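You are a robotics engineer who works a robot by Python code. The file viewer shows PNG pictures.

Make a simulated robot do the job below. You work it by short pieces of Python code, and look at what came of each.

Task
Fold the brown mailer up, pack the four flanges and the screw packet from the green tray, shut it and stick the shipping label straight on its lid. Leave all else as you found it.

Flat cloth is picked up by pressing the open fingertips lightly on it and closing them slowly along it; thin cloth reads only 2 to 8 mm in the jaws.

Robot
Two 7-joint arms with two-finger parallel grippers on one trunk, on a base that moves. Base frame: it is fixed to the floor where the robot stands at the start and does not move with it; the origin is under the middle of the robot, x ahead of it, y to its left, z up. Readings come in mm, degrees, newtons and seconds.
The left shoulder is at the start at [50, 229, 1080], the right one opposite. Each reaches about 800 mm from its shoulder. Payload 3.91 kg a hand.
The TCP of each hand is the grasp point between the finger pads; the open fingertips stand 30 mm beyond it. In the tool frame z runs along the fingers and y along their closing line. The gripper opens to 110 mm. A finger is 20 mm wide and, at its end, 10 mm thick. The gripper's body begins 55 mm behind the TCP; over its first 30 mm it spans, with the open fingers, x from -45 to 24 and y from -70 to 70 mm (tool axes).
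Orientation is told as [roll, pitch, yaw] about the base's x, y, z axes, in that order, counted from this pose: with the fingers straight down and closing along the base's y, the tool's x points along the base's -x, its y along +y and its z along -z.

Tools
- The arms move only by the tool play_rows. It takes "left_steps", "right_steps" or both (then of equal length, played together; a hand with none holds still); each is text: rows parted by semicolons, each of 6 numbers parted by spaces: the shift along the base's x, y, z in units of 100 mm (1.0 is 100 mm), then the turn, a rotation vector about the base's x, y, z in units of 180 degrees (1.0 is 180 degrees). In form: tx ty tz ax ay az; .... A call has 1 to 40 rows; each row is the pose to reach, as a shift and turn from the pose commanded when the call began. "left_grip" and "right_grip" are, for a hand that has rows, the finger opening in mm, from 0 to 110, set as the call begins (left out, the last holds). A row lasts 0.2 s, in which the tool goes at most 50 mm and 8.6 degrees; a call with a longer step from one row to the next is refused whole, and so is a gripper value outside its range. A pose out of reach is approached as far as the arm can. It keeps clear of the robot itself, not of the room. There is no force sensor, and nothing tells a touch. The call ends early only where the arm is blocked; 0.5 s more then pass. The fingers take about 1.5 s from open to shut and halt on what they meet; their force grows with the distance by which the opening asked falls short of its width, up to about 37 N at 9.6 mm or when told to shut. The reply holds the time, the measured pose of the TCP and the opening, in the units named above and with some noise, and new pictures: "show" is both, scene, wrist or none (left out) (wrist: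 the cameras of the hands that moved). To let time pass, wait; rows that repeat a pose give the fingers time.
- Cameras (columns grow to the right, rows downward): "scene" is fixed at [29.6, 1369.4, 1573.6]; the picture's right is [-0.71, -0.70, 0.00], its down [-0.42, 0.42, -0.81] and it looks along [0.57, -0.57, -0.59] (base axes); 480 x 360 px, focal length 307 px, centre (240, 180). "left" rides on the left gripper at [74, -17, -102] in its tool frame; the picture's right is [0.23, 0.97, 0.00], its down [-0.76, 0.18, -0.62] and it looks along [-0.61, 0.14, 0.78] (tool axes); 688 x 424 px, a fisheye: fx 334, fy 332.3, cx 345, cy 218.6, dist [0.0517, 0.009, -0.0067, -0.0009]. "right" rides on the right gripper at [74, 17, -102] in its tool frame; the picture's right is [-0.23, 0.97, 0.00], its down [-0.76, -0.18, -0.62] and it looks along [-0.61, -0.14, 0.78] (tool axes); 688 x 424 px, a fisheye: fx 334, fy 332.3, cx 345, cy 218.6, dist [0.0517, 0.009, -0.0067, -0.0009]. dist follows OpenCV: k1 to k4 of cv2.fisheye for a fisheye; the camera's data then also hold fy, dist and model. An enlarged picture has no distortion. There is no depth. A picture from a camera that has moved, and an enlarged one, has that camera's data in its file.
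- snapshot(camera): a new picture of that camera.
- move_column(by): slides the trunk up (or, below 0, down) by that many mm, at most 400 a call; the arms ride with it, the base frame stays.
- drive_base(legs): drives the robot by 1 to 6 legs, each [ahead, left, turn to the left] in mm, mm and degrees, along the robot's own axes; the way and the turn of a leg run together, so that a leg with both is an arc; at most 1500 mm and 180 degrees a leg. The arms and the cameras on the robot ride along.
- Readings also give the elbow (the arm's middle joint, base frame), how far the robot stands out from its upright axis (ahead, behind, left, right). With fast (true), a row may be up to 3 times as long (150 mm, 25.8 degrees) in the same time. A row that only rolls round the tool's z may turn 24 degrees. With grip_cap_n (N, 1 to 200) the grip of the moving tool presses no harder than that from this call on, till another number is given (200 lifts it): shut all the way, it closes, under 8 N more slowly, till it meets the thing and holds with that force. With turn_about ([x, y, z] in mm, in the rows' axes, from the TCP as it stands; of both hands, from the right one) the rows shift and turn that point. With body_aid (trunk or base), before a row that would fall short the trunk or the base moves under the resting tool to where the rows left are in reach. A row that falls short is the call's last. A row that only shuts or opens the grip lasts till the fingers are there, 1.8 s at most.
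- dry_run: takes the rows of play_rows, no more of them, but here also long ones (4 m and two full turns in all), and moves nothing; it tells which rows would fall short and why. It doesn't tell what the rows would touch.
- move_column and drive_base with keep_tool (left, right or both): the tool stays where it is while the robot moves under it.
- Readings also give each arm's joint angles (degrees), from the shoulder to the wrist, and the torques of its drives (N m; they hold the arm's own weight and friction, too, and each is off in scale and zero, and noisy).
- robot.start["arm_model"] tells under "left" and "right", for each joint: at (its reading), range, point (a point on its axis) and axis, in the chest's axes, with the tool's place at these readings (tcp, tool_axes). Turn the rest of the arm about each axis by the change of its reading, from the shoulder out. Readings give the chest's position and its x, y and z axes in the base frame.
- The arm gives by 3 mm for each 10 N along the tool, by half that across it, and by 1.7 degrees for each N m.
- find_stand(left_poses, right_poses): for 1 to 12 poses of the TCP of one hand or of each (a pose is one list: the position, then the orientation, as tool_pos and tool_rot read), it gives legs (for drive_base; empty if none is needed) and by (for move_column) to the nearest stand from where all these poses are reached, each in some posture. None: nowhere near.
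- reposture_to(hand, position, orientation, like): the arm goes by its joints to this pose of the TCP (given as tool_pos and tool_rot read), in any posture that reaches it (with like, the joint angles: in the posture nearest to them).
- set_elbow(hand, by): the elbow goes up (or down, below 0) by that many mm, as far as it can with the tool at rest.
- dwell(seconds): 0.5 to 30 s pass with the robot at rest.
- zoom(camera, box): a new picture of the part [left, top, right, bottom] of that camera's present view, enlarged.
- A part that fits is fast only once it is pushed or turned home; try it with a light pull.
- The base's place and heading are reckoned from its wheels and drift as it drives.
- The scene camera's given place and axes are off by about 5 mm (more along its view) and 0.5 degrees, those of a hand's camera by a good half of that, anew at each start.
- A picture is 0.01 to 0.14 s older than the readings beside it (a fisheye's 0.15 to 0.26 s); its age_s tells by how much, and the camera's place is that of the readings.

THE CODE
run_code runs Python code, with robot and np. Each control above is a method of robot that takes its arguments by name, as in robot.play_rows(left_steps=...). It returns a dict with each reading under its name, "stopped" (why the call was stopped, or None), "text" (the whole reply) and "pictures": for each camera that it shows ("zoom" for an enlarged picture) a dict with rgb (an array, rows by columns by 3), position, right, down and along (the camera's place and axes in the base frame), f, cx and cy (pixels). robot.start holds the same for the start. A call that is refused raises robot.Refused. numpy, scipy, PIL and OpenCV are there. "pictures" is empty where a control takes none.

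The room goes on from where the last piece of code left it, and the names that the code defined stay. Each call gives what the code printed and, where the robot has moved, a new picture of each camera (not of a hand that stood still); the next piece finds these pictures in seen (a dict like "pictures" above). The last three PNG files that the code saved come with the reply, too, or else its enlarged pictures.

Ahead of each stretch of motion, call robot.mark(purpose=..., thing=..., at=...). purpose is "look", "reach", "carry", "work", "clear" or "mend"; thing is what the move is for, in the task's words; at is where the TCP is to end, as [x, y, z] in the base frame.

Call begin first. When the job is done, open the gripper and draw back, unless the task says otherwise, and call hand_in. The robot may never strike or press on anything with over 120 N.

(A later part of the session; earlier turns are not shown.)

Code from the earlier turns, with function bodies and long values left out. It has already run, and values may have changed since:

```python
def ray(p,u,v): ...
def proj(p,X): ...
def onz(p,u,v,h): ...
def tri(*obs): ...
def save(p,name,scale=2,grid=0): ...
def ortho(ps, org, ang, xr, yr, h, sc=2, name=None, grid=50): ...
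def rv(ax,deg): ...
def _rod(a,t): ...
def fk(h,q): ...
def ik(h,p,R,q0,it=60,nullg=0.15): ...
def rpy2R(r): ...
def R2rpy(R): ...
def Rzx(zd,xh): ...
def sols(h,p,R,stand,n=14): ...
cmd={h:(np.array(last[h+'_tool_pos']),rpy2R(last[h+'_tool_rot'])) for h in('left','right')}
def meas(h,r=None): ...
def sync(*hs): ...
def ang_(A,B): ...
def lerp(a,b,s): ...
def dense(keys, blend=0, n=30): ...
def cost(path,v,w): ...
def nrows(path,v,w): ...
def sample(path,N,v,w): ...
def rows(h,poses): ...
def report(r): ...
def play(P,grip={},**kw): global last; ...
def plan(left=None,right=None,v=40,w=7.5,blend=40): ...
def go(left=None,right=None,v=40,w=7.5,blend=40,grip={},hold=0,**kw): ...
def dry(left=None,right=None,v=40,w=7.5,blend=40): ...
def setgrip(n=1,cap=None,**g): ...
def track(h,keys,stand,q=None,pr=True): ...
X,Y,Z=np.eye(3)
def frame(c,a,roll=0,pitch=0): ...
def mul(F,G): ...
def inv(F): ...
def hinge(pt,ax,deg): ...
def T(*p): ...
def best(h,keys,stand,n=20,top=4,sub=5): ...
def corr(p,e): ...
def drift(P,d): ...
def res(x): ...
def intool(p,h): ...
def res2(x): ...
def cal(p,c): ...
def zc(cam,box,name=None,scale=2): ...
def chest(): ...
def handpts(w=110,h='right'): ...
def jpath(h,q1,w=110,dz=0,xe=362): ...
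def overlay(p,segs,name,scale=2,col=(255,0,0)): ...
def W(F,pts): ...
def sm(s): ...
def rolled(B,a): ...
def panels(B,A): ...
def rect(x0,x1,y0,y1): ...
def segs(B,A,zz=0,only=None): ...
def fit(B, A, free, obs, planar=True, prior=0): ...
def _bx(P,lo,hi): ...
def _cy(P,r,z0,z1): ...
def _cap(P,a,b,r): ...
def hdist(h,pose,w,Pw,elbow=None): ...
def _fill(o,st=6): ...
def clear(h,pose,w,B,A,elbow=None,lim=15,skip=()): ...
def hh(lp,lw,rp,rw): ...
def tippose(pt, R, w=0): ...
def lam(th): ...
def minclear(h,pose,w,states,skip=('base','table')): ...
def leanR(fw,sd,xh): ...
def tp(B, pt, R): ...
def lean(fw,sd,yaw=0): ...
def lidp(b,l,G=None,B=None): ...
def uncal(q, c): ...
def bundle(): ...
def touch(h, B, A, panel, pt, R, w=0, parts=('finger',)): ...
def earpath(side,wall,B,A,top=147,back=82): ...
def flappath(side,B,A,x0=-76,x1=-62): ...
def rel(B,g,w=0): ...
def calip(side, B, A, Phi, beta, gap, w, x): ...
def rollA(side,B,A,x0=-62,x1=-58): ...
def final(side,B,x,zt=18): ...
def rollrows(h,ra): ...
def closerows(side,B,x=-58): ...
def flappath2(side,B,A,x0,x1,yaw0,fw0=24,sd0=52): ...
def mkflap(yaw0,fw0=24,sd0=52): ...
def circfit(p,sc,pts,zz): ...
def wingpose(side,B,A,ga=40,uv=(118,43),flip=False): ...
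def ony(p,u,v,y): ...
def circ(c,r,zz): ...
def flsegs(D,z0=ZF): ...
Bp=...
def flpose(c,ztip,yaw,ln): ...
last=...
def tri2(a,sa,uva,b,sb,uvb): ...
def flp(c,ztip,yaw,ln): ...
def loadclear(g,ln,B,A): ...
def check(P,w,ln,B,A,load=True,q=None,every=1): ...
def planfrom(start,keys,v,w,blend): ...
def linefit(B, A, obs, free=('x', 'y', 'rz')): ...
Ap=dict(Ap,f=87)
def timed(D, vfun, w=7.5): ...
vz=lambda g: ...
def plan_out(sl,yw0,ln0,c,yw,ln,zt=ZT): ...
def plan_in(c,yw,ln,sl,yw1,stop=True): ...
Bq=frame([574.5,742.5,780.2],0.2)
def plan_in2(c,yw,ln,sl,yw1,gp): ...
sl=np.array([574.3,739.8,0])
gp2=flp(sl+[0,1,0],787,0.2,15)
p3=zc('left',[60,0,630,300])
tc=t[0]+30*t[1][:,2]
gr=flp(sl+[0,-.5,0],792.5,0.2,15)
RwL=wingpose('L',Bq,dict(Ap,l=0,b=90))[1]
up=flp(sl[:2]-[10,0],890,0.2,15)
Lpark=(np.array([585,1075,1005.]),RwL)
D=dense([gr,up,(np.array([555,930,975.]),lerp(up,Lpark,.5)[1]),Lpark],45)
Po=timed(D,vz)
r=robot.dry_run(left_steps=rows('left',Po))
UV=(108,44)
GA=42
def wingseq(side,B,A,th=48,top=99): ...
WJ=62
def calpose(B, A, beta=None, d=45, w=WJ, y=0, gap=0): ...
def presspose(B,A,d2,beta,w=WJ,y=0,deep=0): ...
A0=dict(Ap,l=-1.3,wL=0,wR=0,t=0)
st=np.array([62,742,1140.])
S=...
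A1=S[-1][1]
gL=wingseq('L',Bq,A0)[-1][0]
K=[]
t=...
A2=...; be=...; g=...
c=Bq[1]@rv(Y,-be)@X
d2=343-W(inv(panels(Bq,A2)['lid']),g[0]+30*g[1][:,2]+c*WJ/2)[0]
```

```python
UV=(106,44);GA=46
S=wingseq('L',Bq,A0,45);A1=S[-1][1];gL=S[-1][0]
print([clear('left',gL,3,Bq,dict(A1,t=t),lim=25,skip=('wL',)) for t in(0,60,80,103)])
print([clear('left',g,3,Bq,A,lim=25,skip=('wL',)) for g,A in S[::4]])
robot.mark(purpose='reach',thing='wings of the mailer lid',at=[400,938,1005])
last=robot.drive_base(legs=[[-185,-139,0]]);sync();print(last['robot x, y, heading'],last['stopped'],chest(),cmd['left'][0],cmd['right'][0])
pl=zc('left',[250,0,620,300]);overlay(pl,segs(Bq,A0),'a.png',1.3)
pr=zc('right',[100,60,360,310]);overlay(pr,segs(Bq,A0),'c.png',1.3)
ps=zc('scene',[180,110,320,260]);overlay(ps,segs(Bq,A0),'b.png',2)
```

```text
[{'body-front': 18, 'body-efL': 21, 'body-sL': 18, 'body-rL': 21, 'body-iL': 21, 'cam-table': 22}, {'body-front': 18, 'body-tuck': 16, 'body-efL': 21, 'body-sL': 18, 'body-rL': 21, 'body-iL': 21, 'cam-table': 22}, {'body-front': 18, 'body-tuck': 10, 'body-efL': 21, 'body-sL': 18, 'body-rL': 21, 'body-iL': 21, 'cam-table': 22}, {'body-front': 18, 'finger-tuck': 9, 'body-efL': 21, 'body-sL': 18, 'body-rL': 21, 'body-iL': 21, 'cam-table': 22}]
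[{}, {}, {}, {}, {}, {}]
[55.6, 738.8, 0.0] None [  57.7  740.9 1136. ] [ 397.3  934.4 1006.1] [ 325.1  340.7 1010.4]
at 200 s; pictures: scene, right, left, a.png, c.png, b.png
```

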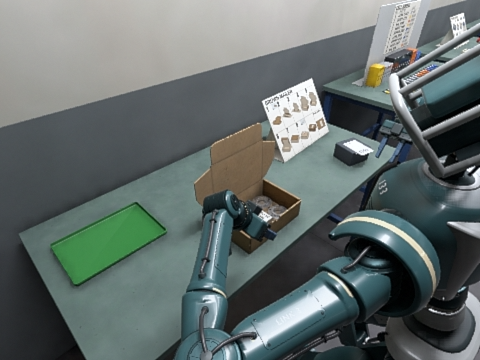

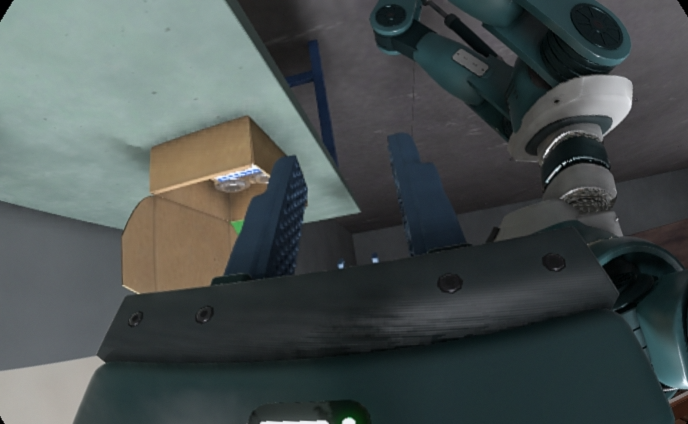

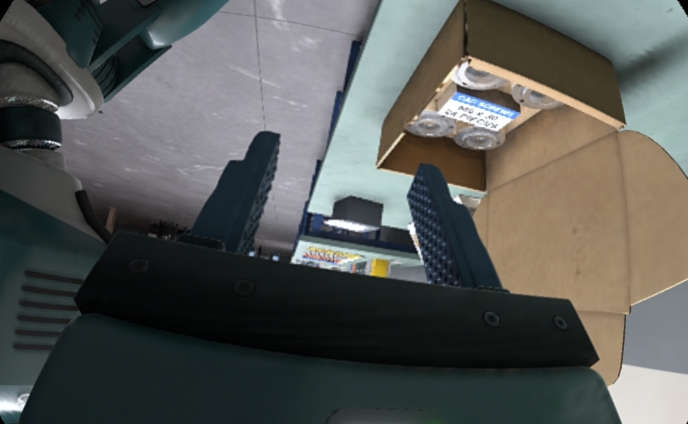

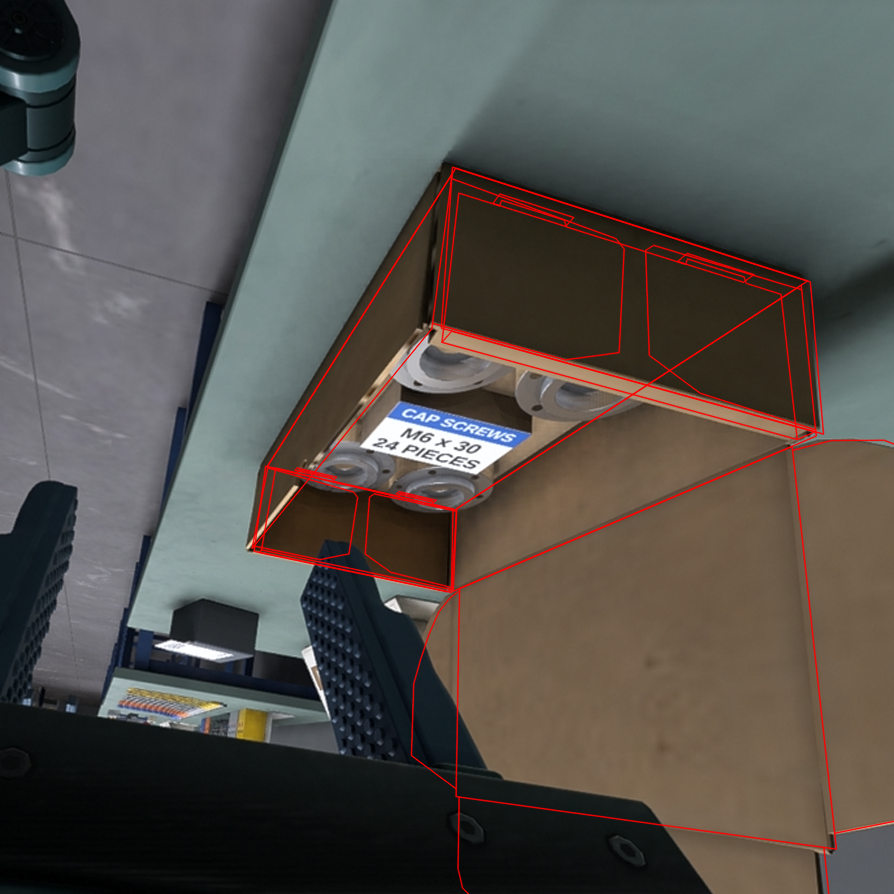

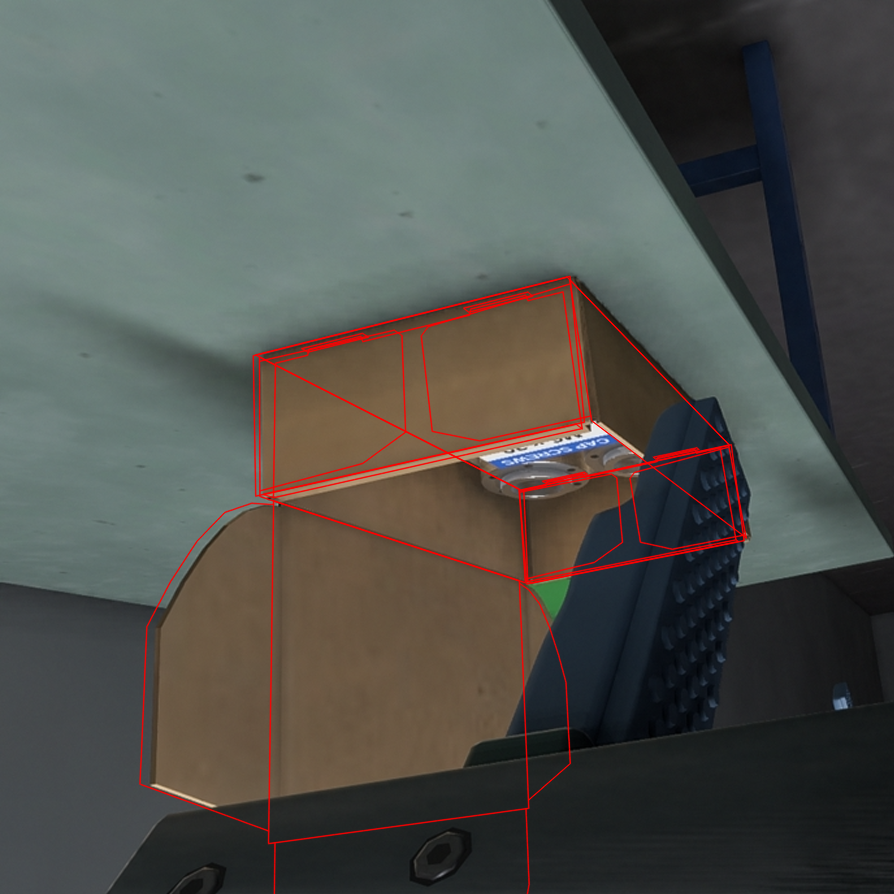

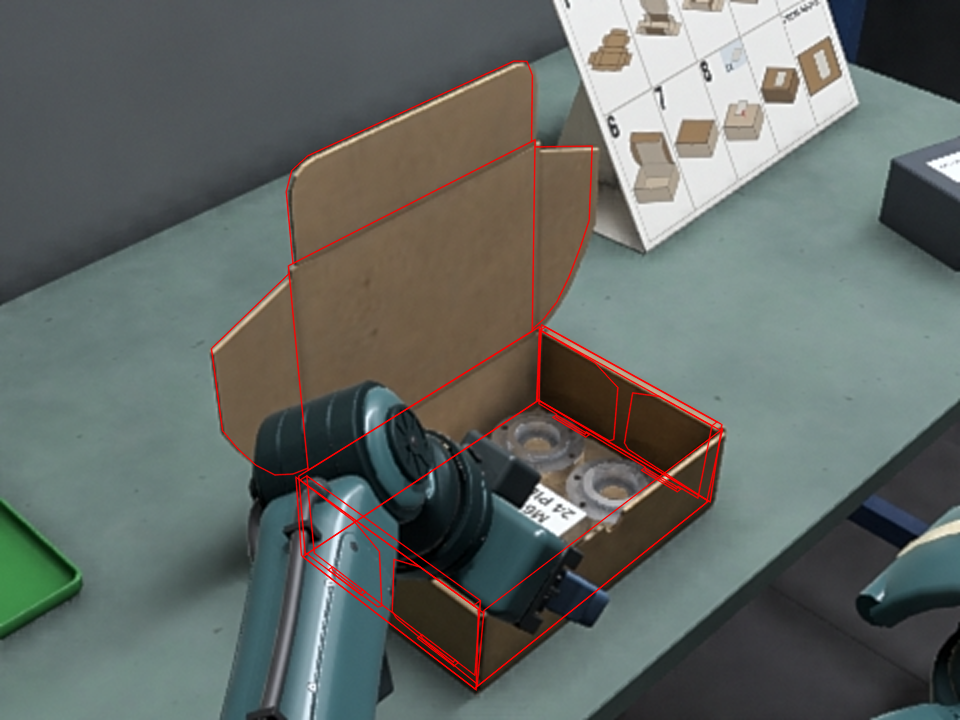

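```python
Bq=frame([571,744,780.2],0.2)
def back(g,d): return (g[0]-d*g[1][:,2],g[1])
K={};
for side,h in(('L','left'),('R','right')):
    g=wingpose(side,Bq,A0,GA,UV);pre=back(g,64);v=(back(g,82)[0]-[75,0,0],g[1]);K[h]=[v,pre]
    D=dense([cmd[h],v,pre],40);print(h,pre[0].round(),min(min(clear(h,x,62 if i<20 else 30,Bq,A0,lim=60).values() or [60]) for i,x in enumerate(D[::4])))
P=plan(K['left'],K['right'],44,7.5,40)
r=robot.dry_run(left_steps=rows('left',P['left']),right_steps=rows('right',P['right']));print(len(P['left']),r['text'][:200])
if 'every row' in r['text']:
    robot.mark(purpose='reach',thing='wings of the mailer lid',at=[round(float(x)) for x in wingpose('R',Bq,A0,GA,UV)[0]])
    play({h:P[h]+[P[h][-1]] for h in P},{'left':30,'right':30})
    pl=zc('left',[200,0,490,290]);overlay(pl,segs(Bq,A0),'a.png',1.4)
    pr=zc('right',[200,0,490,290]);overlay(pr,segs(Bq,A0),'c.png',1.4)
    print(pl.get('age_s'),pl.keys())
```

```text
left [ 668.  978. 1030.] 22
right [ 670.  511. 1030.] 22
11 every row is in reach
t 203.3 stopped None
  left [ 667.4  977.4 1029.6] err [-0.5 -0.6 -0.2] 0.3deg w 30.0 q [ 86  34 -71  42 121 -93 -78]
  right [ 670.2  511.5 1029.4] err [ 0.6  0.8 -0.4] 0.3deg w 29.9 q [ 94  33 -94  40 140 -88 -83]
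0.251 dict_keys(['position', 'right', 'down', 'along', 'f', 'cx', 'cy', 'age_s', 'rgb'])
at 203 s; pictures: scene, right, left, a.png, c.png
```

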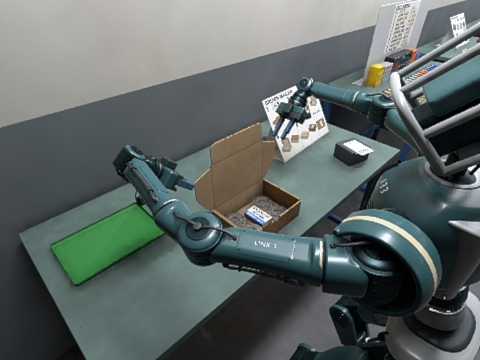

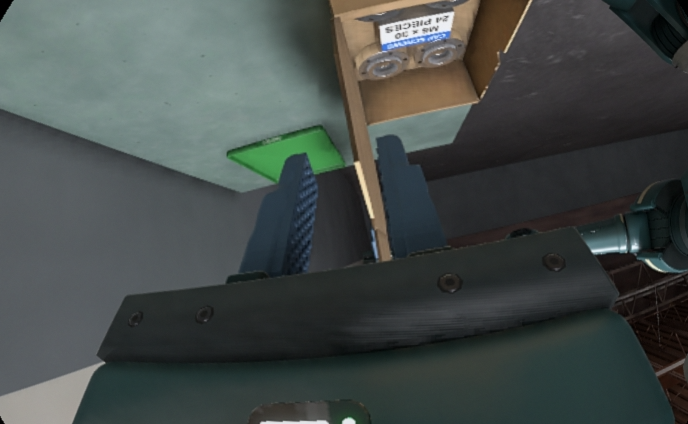

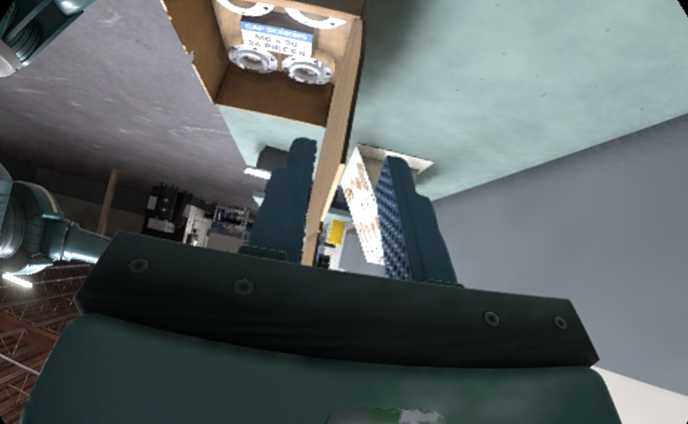

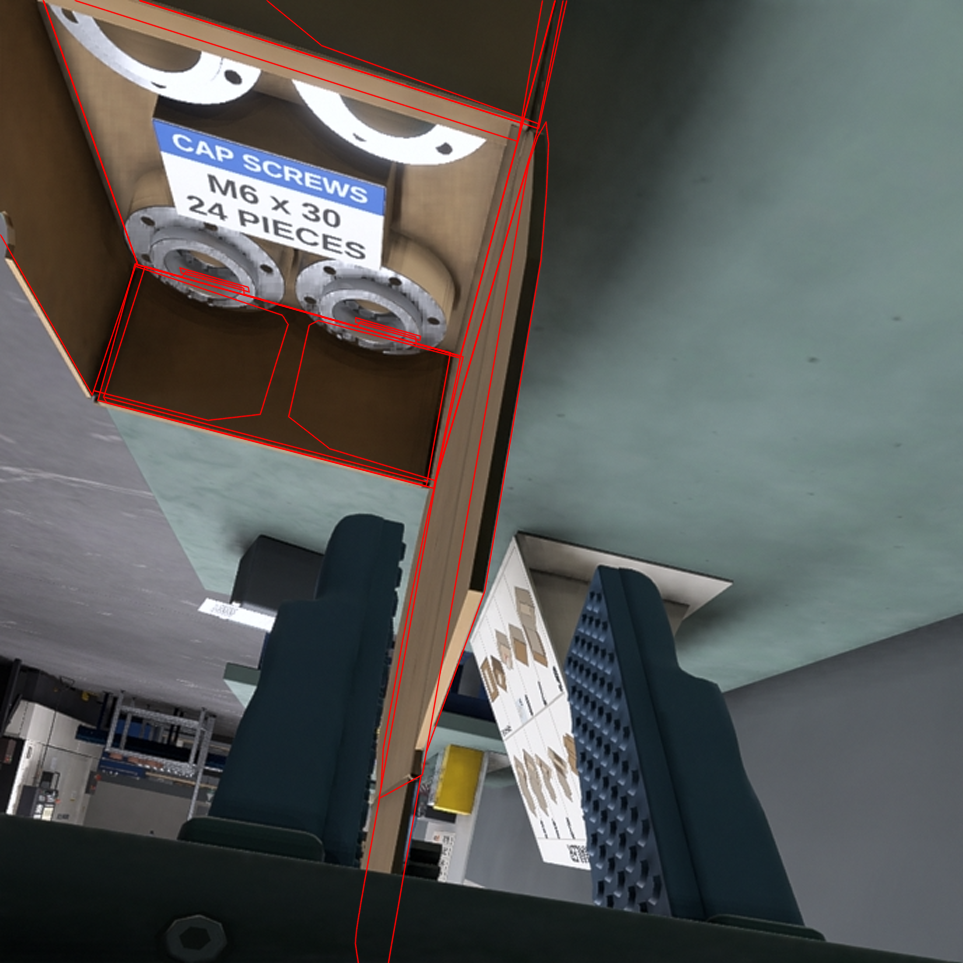

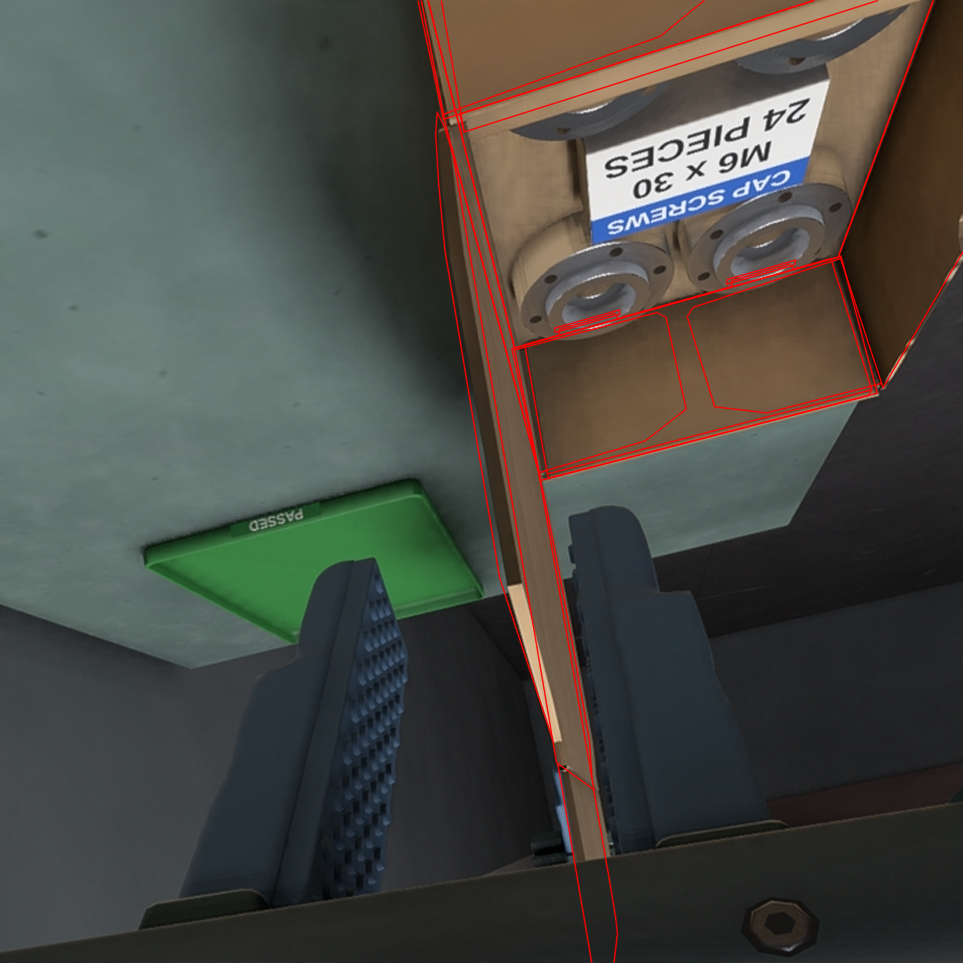

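```python
BL_,AL_=fit(Bq,A0,['x','y','z','l'],[(pl,1.4,[('wL',(311.5,190.5,0),(476,590)),('wL',(244,190.5,0),(531,260)),('lid',(343,122,0),(413,777)),('base',(-91,-134.9,79.5),(98,403)),('base',(89,-134.9,79.5),(429,487)),('base',(86.5,125.6,79.5),(509,140)),('base',(-88,-125.6,1.4),(139,266))])])
BR_,AR_=fit(Bq,A0,['x','y','z','l'],[(pr,1.4,[('wR',(311.5,-190.5,0),(515,586)),('wR',(244,-190.5,0),(455,257)),('lid',(343,-122,0),(565,768)),('base',(-91,134.9,79.5),(879,395)),('base',(89,134.9,79.5),(544,479)),('base',(86.5,-125.6,79.5),(468,133)),('base',(-88,125.6,1.4),(838,258))])])
SL_=wingseq('L',BL_,AL_,45);SR_=wingseq('R',BR_,AR_,45)
for a,b in zip(SL_[::3],SR_[::3]):print(a[0][0].round(1),b[0][0].round(1))
r=robot.dry_run(left_steps=rows('left',[g for g,A in SL_]),right_steps=rows('right',[g for g,A in SR_]));print(r['text'][:300])
```

```text
res [0.4 0.6 1.  0.2 1.3 2.4 3.1]
B [570.46 742.66 780.27] [0.  0.  0.2] {'f': 87.0, 'b': 89.0, 'l': -0.8, 'ebR': 90.0, 'efR': 90.0, 'sR': 90.0, 'rR': 90.0, 'iR': 90.0, 'ebL': 90.0, 'efL': 90.0, 'sL': 90.0, 'rL': 90.0, 'iL': 90.0, 'wL': 0.0, 'wR': 0.0, 't': 0.0}
res [1.  1.  0.8 1.  2.1 1.6 2.6]
B [570.59 743.62 781.59] [0.  0.  0.2] {'f': 87.0, 'b': 89.0, 'l': -0.6, 'ebR': 90.0, 'efR': 90.0, 'sR': 90.0, 'rR': 90.0, 'iR': 90.0, 'ebL': 90.0, 'efL': 90.0, 'sL': 90.0, 'rL': 90.0, 'iL': 90.0, 'wL': 0.0, 'wR': 0.0, 't': 0.0}
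[664.7 930.6 985.5] [665.7 556.4 986.9]
[638.3 925.3 986.2] [639.4 561.4 987.4]
[616.  910.6 986.4] [617.  576.  987.6]
[601.  888.8 986.2] [602.  597.7 987.4]
[595.7 863.2 985.8] [596.6 623.3 987.1]
[572.7 854.4 970.5] [573.6 631.9 971.8]
[544.  854.8 940. ] [544.9 631.3 941.4]
[524.9 862.2 902.1] [525.8 623.7 903.4]
every row is in reach
at 203 s; pictures: scene
```

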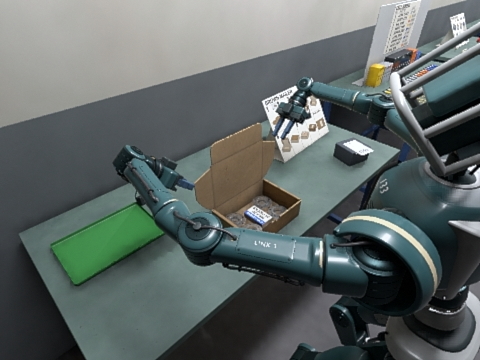

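```python
go(left=[SL_[0][0]],right=[SR_[0][0]],v=26)
setgrip(n=1,cap=20,left=0,right=0)
print(last['left_width'],last['right_width'])
if 1<last['left_width']<5 and 1<last['right_width']<5:
    robot.mark(purpose='work',thing='wings of the mailer lid, folded in',at=[round(float(x)) for x in SR_[13][0][0]])
    go(left=[g for g,A in SL_[1:14]],right=[g for g,A in SR_[1:14]],v=30,w=7.3)
    A=SL_[13][1]
    pl=zc('left',[150,0,540,290]);overlay(pl,segs(BL_,A),'a.png',1.4)
    pr=zc('right',[150,0,540,290]);overlay(pr,segs(BR_,A),'c.png',1.4)
    ps=zc('scene',[180,110,320,260]);overlay(ps,segs(Bq,A),'b.png',2)
```

```text
t 204.6 stopped None
  left [665.5 931.4 984.6] err [ 0.8  0.8 -0.9] 0.2deg w 30.0 q [ 82  34 -74  49 123 -84 -76]
  right [666.1 554.7 983.4] err [ 0.4 -1.7 -3.5] 0.2deg w 29.9 q [ 90  34 -95  49 139 -78 -80]
t 206.4 stopped None
  left [665.3 931.5 984.9] err [ 0.6  0.9 -0.6] 0.2deg w 2.6 q [ 82  34 -74  49 123 -84 -76]
  right [665.8 555.7 984.1] err [ 0.1 -0.7 -2.8] 0.2deg w 2.1 q [ 90  34 -95  49 139 -78 -80]
2.6 2.1
t 210.1 stopped None
  left [596.4 855.3 986.1] err [0.2 0.8 0.5] 0.3deg w 2.6 q [ 85  33 -88 111  40 -88  87]
  right [597.9 631.4 985.7] err [ 0.8 -0.6 -1.2] 0.1deg w 2.4 q [ 107   28 -114  110   52  -74  101]
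at 210 s; pictures: scene, right, left, a.png, c.png, b.png
```

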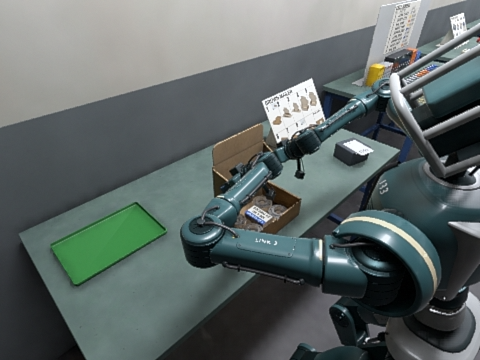

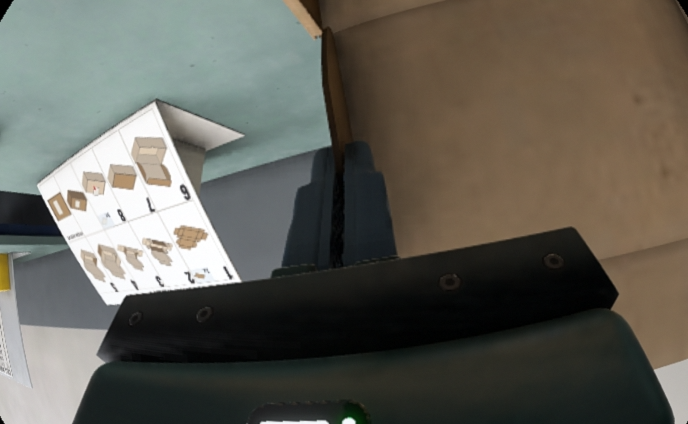

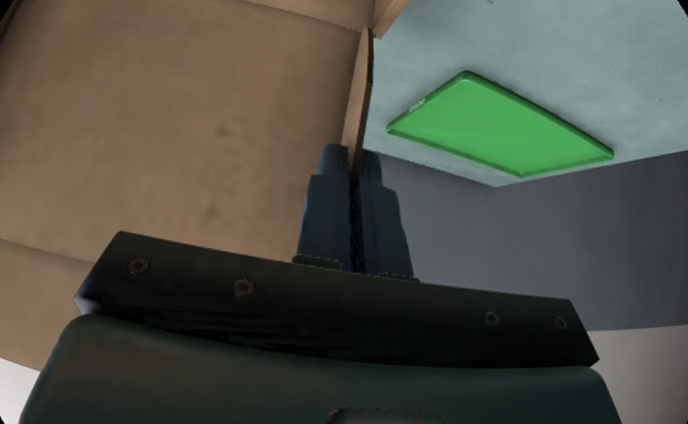

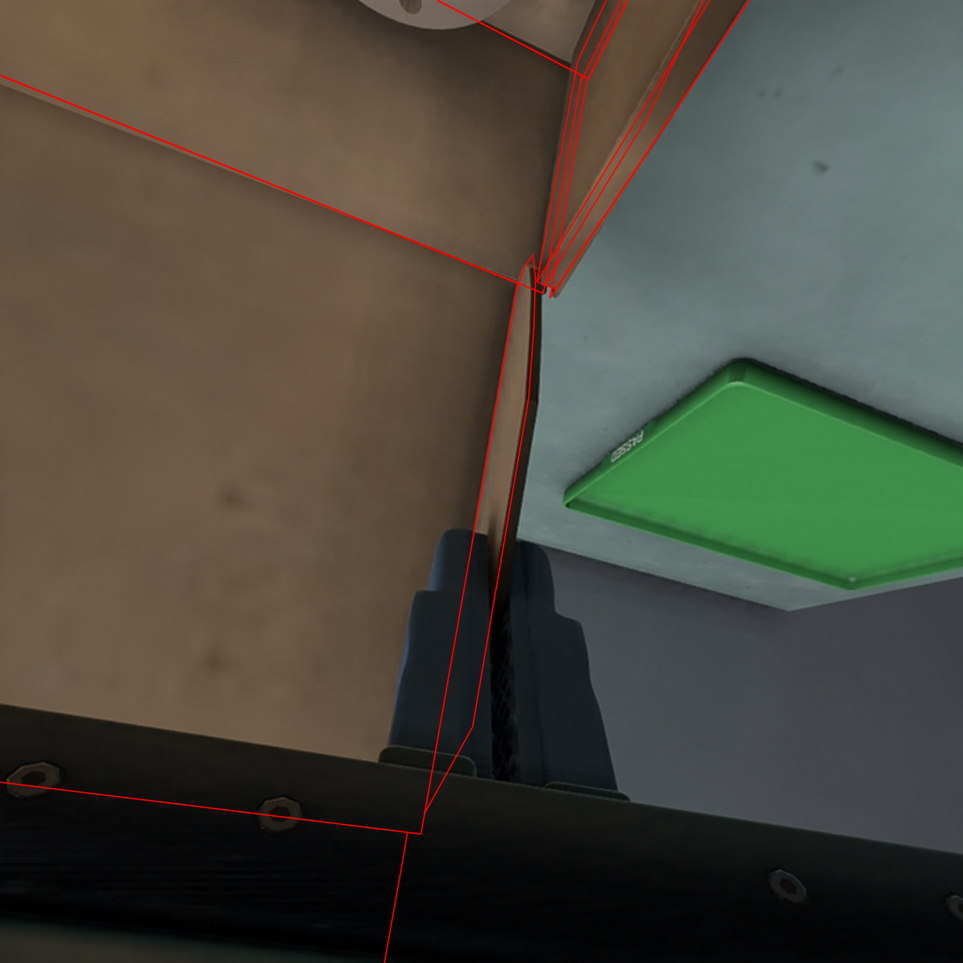

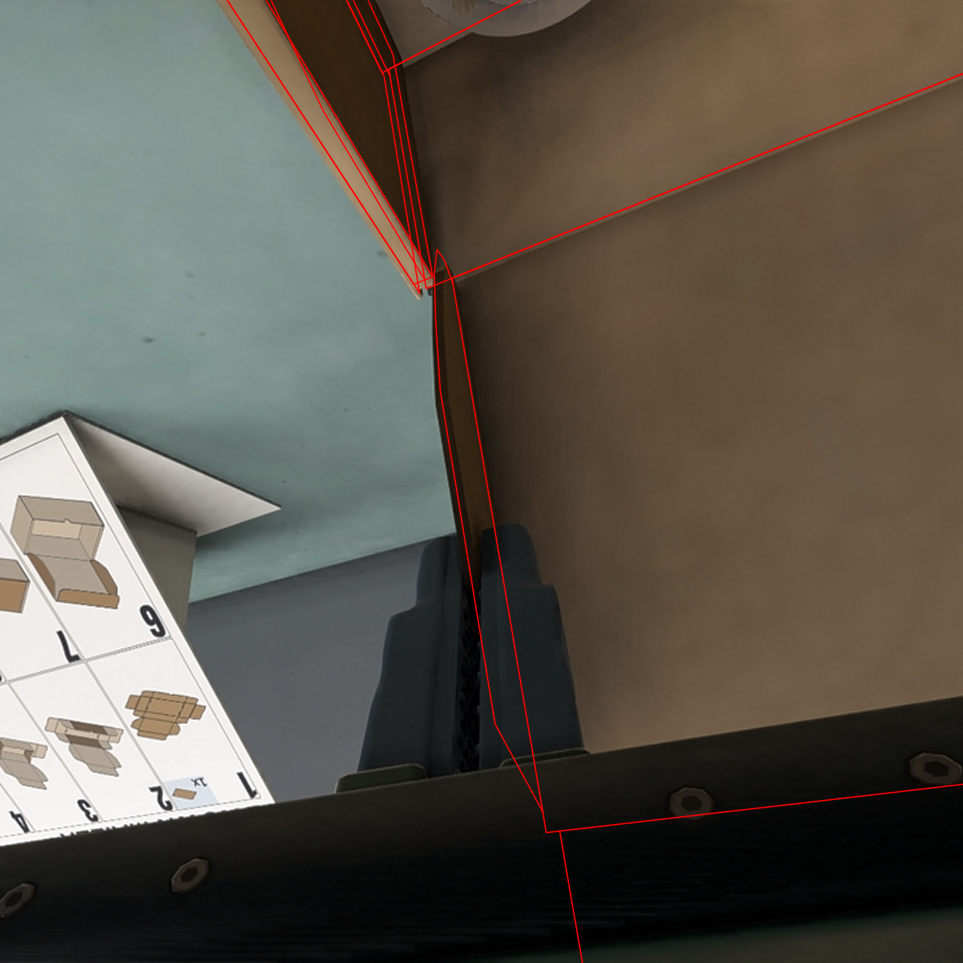

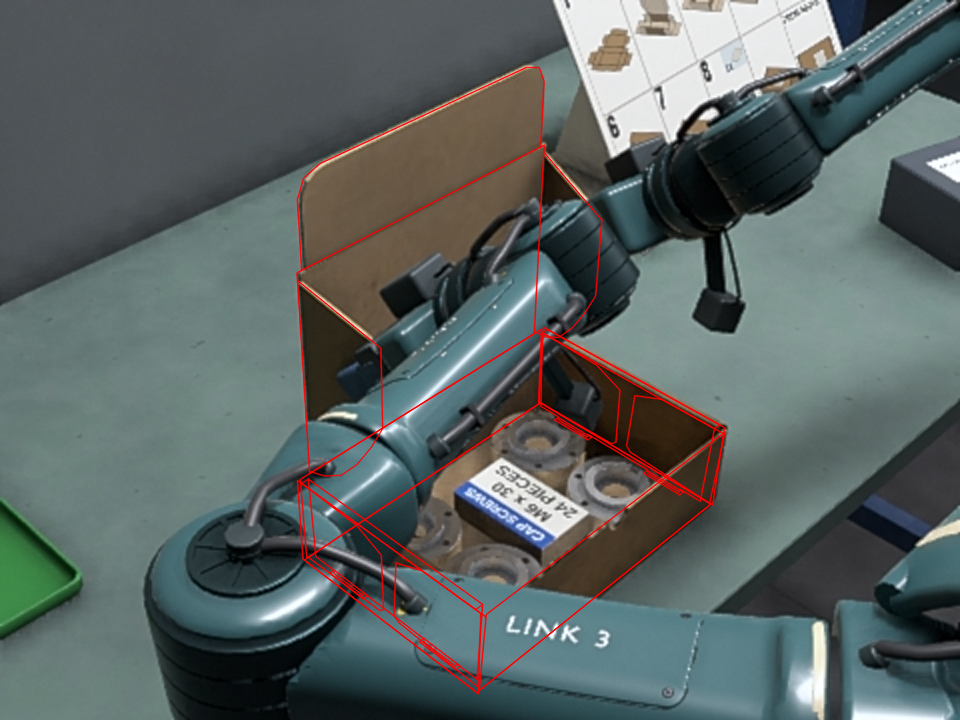

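```python
robot.mark(purpose='work',thing='lid of the mailer, wings into the box',at=[round(float(x)) for x in SR_[-1][0][0]])
go(left=[g for g,A in SL_[14:]],right=[g for g,A in SR_[14:]],v=20,w=6,blend=8,hold=1)
A=SL_[-1][1]
pl=zc('left',[150,0,540,290]);overlay(pl,segs(BL_,A),'a.png',1.4)
pr=zc('right',[150,0,540,290]);overlay(pr,segs(BR_,A),'c.png',1.4)
ps=zc('scene',[180,110,320,260]);overlay(ps,segs(Bq,A),'b.png',2)
```

```text
t 212.6 stopped None
  left [524.  861.2 905.3] err [-0.9 -1.   3.2] 0.5deg w 2.2 q [  70   33 -120  118  -34 -100  116]
  right [524.6 623.4 903.4] err [-1.2 -0.3 -0. ] 0.5deg w 2.4 q [  80   26 -132  117  -25 -105  127]
at 213 s; pictures: scene, right, left, a.png, c.png, b.png
```

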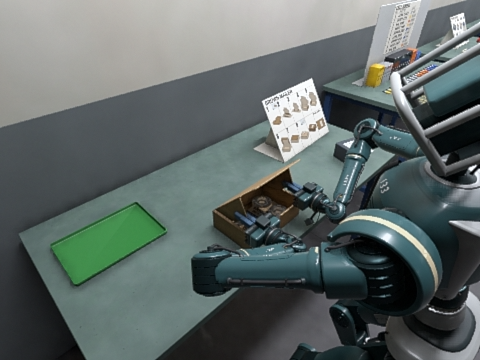

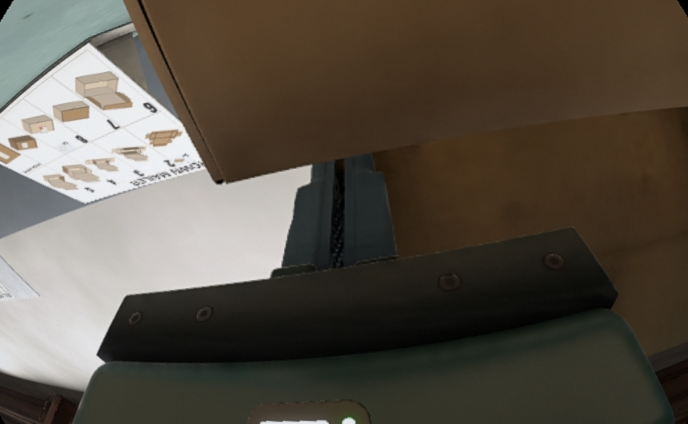

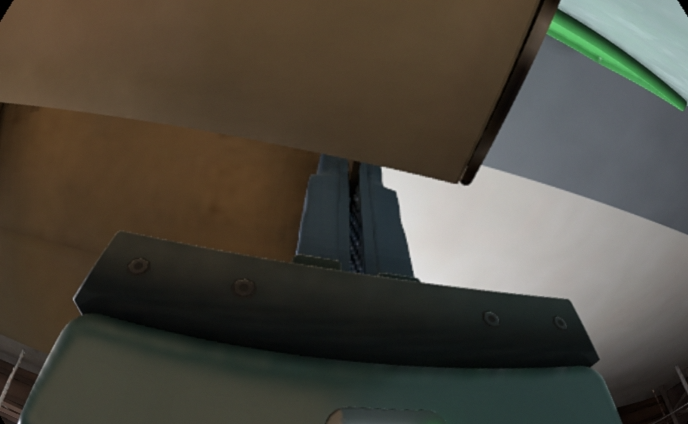

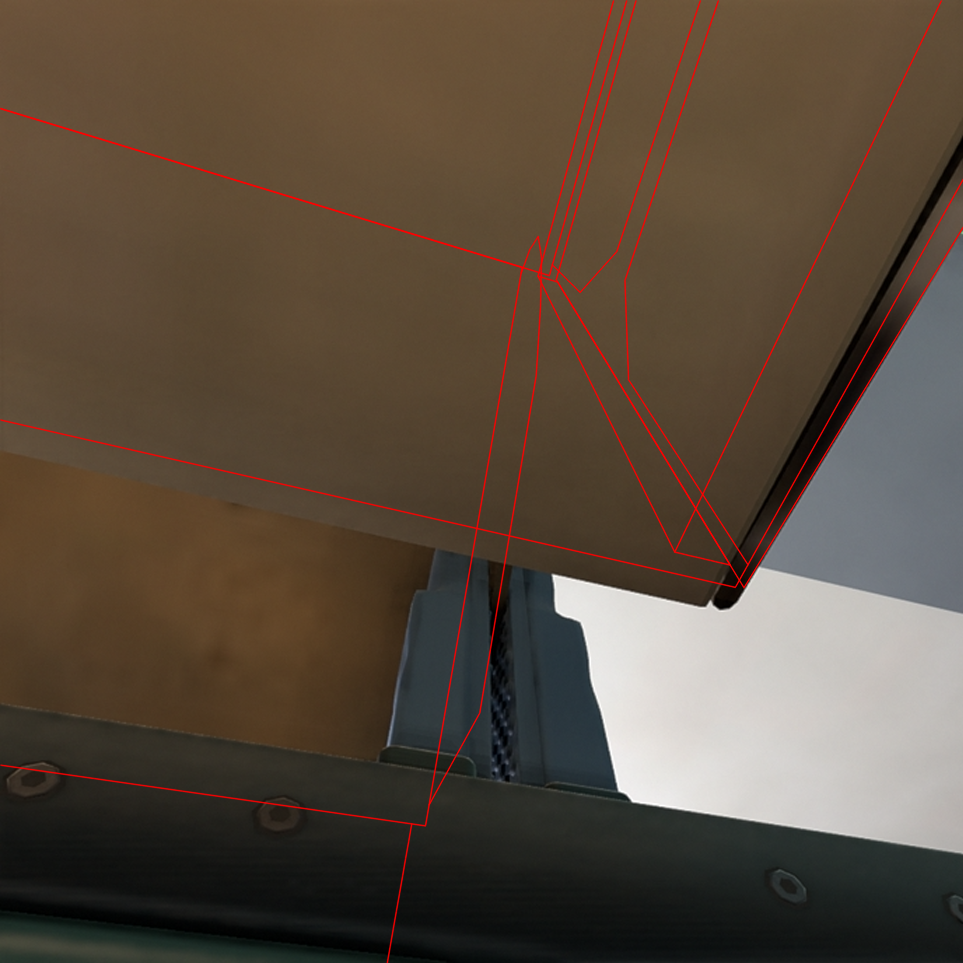

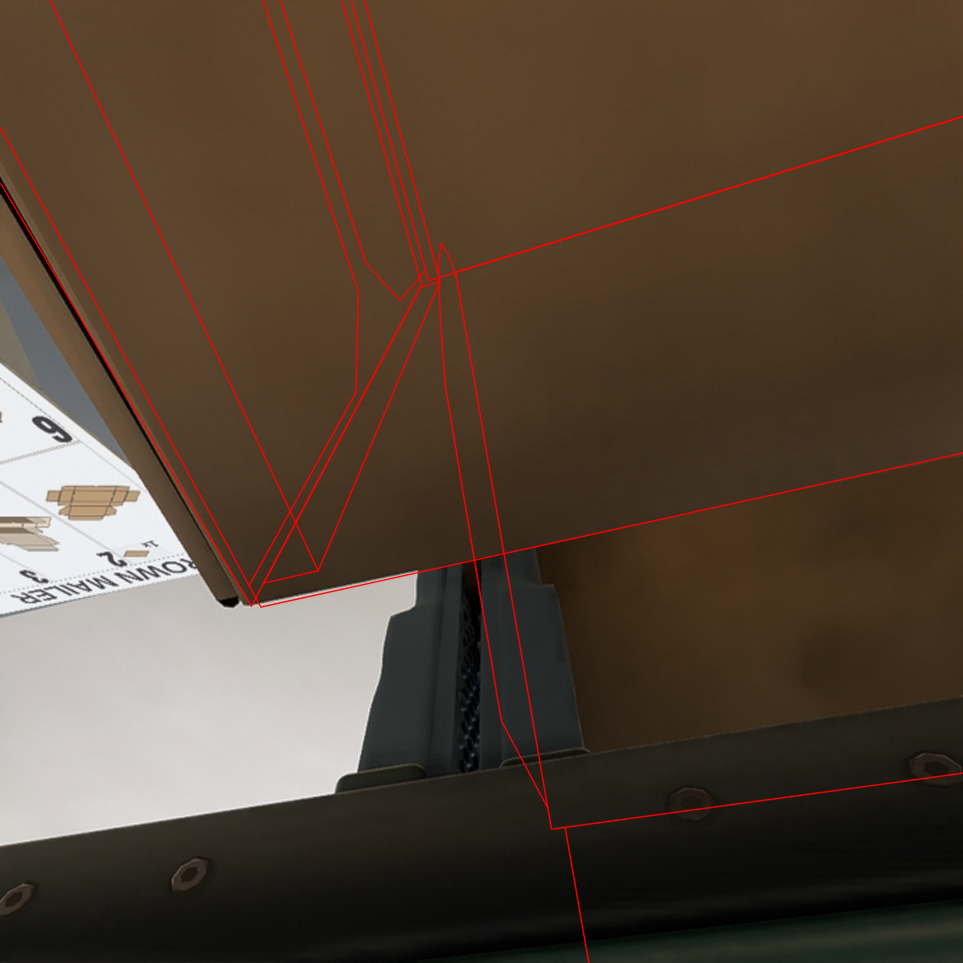

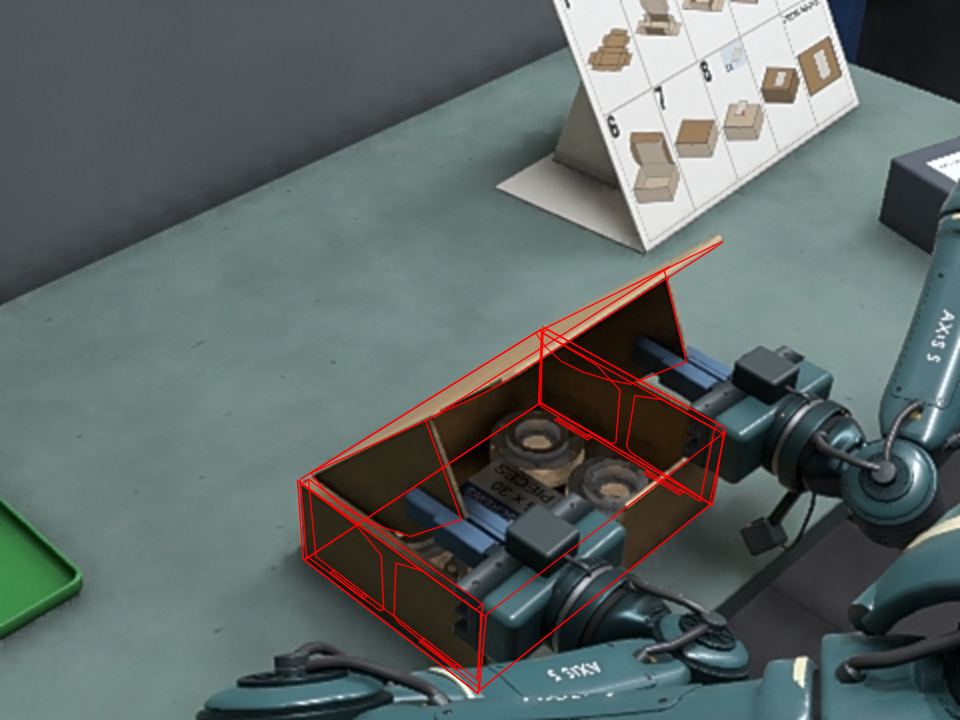

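```python
ps=zc('scene',[205,160,305,235],'b.png',2)
Bc=frame([570.3,742.3,781],0.2);A1=dict(SR_[-1][1],wR=89);gL=cmd['left']
be1=calpose(Bc,dict(A1,t=103))[1];print(be1)
def calpose2(B,A,beta,d=45):
    g,be,h=calpose(B,A,beta,d);F=panels(B,A)['tuck'];n=-F[1][:,2]
    tips=W(g,[[0,s*(WJ/2+k),30] for s in(-1,1) for k in(0,9)]);dd=(tips-W(F,[343,0,-1.4]))@n
    fr=np.argsort((tips-g[0])@B[1][:,0])[:2];return (g[0]-n*min(dd[fr].min(),0),g[1])
ST=[(calpose2(Bc,dict(A1,t=t),np.interp(t,[0,103],[-4,be1]),np.interp(t,[0,60],[50,45])),dict(A1,t=t)) for t in np.linspace(0,103,14)]
g0=ST[0][0];c=cmd['right']
Rm=lambda s:Bc[1].T@lerp(c,g0,s)[1]
via=[back(c,72),tp(Bc,[-122,-125,215],Rm(.4)),tp(Bc,[-105,-70,296],Rm(.8)),(g0[0]+[2,0,32],g0[1])]
D=dense([c]+via+[g0],35)
for i in range(0,len(D),18):
    print(i,W(inv(Bc),D[i][0]+30*D[i][1][:,2]).round(),clear('right',D[i],WJ,Bc,dict(A1,t=0),lim=20),hh(gL,3,D[i],WJ))
for g,A in ST[::2]:print(round(A['t']),g[0].round(),clear('right',g,WJ,Bc,A,lim=12),hh(gL,3,g,WJ))
P1=timed(D,lambda g:np.interp(np.linalg.norm(g[0]-g0[0]),[0,60],[20,44]));print(len(P1))
c0=cmd['right'];cmd['right']=g0;P2=plan(None,[g for g,A in ST[1:]],14,7)['right'];cmd['right']=c0
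print(len(P2),robot.dry_run(right_steps=rows('right',P1+P2))['text'][:300])
```

```text
2.2957478673473557
0 [ -15. -119.  123.] {'body-front': 19, 'body-sR': 19} 118
18 [ -38. -119.  123.] {} 118
36 [ -67. -118.  124.] {} 119
54 [ -93. -118.  143.] {} 133
72 [-102. -120.  168.] {} 142
90 [-112. -122.  193.] {} 151
108 [-118. -115.  225.] {} 159
126 [-114.  -99.  249.] {'finger-tuck': 12} 162
144 [-110.  -86.  269.] {'finger-tuck': 20} 169
162 [-98. -65. 289.] {} 176
180 [-76. -43. 287.] {} 165
198 [-58. -26. 281.] {} 154
216 [-37.  -6. 272.] {'finger-tuck': 20} 142
234 [-31.  -0. 257.] {'finger-tuck': 12} 129
252 [-32.  -0. 246.] {'finger-tuck': 4} 119
0 [ 540.  742. 1052.] {'finger-tuck': 1} 114
16 [ 530.  742. 1040.] {'finger-tuck': 1} 102
32 [ 524.  742. 1026.] {'finger-tuck': 0} 89
48 [ 523.  742. 1012.] {'finger-lid': 9, 'finger-tuck': 0} 77
63 [ 525.  742. 1000.] {'finger-lid': 3, 'finger-tuck': 1} 69
79 [530. 742. 990.] {'finger-lid': 1, 'finger-tuck': 1} 64
95 [538. 742. 981.] {'finger-lid': 0, 'finger-tuck': 2} 63
20
8 right hand would fall short: row 5, 6, 7, 8, 9, 10, 11, 12, 13, 14, 15, 16, 17, 18 (row 5: joint 4 at its end (1 is at the shoulder); short by 13.0 mm and 6.0 degrees; another posture of the arm reaches the last pose; with body_aid the robot looks for a place from which the rows are in reach)
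at 213 s; pictures: scene, b.png
```

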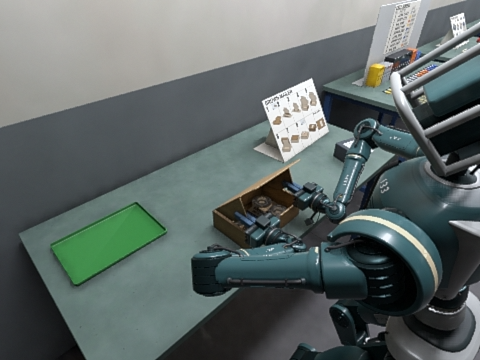

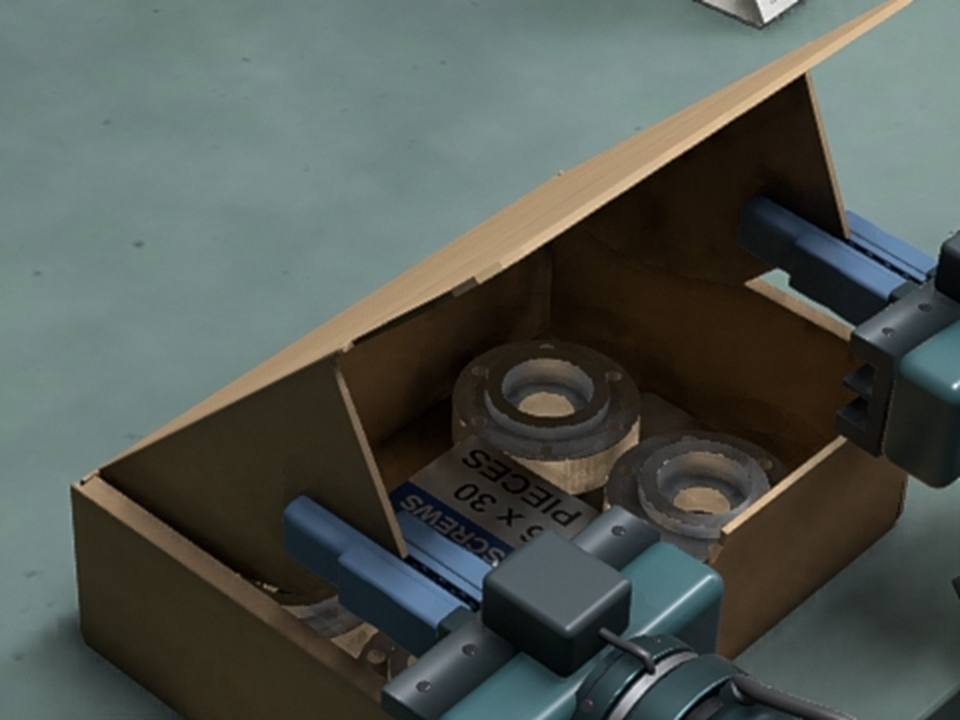

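```python
via=[back(c,62),tp(Bc,[-66,-188,150],Rm(.3)),tp(Bc,[-42,-165,268],Rm(.72)),(g0[0]+[2,-8,34],g0[1])]
D=dense([c]+via+[g0],26)
for i in range(0,len(D),16):
    print(i,W(inv(Bc),D[i][0]+30*D[i][1][:,2]).round(),clear('right',D[i],WJ,Bc,dict(A1,t=0),lim=20),hh(gL,3,D[i],WJ))
P1=timed(D,lambda g:np.interp(np.linalg.norm(g[0]-g0[0]),[0,60],[20,44]));print(len(P1))
print(len(P2),robot.dry_run(right_steps=rows('right',P1+P2))['text'][:300])
q=np.array(last['right_joint angles'])
for g in P1[::2]:
    q,e,mg,Ps=ik('right',g[0]-chest(),g[1],q,it=20,nullg=.1);print(q.round(),round(e),(Ps[3]+chest()).round())
```

```text
0 [ -15. -119.  123.] {'body-front': 19, 'body-sR': 19} 118
16 [ -35. -119.  123.] {} 118
32 [ -56. -118.  122.] {} 118
48 [ -72. -126.  126.] {} 131
64 [ -72. -143.  133.] {'finger-wR': 18} 156
80 [ -69. -160.  139.] {'finger-wR': 17} 179
96 [ -66. -177.  148.] {} 200
112 [ -62. -183.  166.] {} 209
128 [ -54. -176.  202.] {} 211
144 [ -46. -168.  243.] {} 223
160 [ -42. -159.  263.] {} 227
176 [ -40. -133.  269.] {'finger-tuck': 13} 212
192 [-35. -73. 271.] {'finger-tuck': 14} 174
208 [-32. -24. 273.] {} 152
224 [-31.  -8. 266.] {'finger-tuck': 19} 140
240 [-31.  -3. 254.] {'finger-tuck': 9} 127
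256 [-32.  -1. 244.] {'finger-tuck': 2} 117
20
8 every row is in reach
[  64.   34. -115.  121.  -39. -100.  111.] 0 [ 341.  351. 1012.]
[  58.   48. -108.  134.  -40.  -88.   98.] 0 [ 289.  292. 1014.]
[  62.   63. -102.  140.  -25.  -67.   86.] 0 [ 243.  243. 1061.]
[ 72.  73. -97. 142.   3. -51.  65.] 0 [ 210.  220. 1101.]
[ 85.  72. -93. 138.  41. -50.  36.] 0 [ 220.  222. 1127.]
[ 95.  66. -88. 130.  72. -59.  12.] 0 [ 248.  235. 1151.]
[101.  57. -85. 118.  90. -73.  -4.] 0 [ 286.  260. 1175.]
[105.  42. -86. 105.  99. -84. -12.] 0 [ 342.  319. 1201.]
[107.  23. -89.  87. 106. -92. -19.] 0 [ 387.  408. 1224.]
[106.   9. -93.  72. 109. -97. -26.] 0 [ 404.  481. 1222.]
at 213 s; pictures: scene
```

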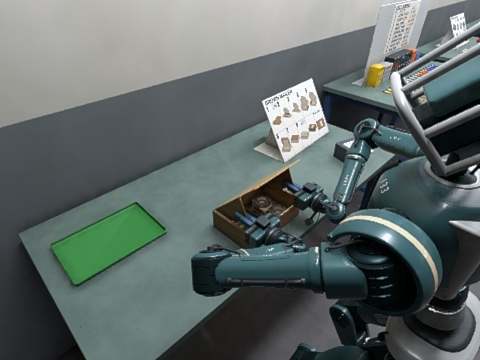

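```python
via=[back(c,62),tp(Bc,[-62,-192,148],Rm(.38)),tp(Bc,[-38,-168,274],Rm(.78)),(g0[0]+[2,-8,38],g0[1])]
D=dense([c]+via+[g0],26)
mc=min(min(clear('right',x,WJ,Bc,dict(A1,t=0),lim=50).values() or [50]) for x in D[:220:5]);print(mc)
P1=timed(D,lambda g:np.interp(np.linalg.norm(g[0]-g0[0]),[0,60],[20,44]))
r=robot.dry_run(right_steps=rows('right',P1+P2));print(len(P1),r['text'][:200])
if mc>=12 and 'every row' in r['text']:
    robot.mark(purpose='reach',thing='tuck flap of the mailer lid',at=[round(float(x)) for x in g0[0]])
    play({'right':[c,c]+P1[:-1]},{'right':WJ},grip_cap_n=200)
    pr=zc('right',[150,0,540,290]);overlay(pr,segs(Bc,dict(A1,t=0)),'c.png',1.4)
    ps=zc('scene',[180,110,320,260]);overlay(ps,segs(Bq,dict(A1,t=0)),'b.png',2)
```

```text
14
20 every row is in reach
t 218.1 stopped None
  left [522.  861.4 902.8] err [-2.9 -0.8  0.7] 0.4deg w 2.2 q [  70   33 -120  118  -34 -100  116]
  right [ 538.   739.4 1064.5] err [-2.9 -0.3  1.1] 0.4deg w 61.8 q [ 117    7 -109   72  124  -87  -31]
at 218 s; pictures: scene, right, c.png, b.png
```

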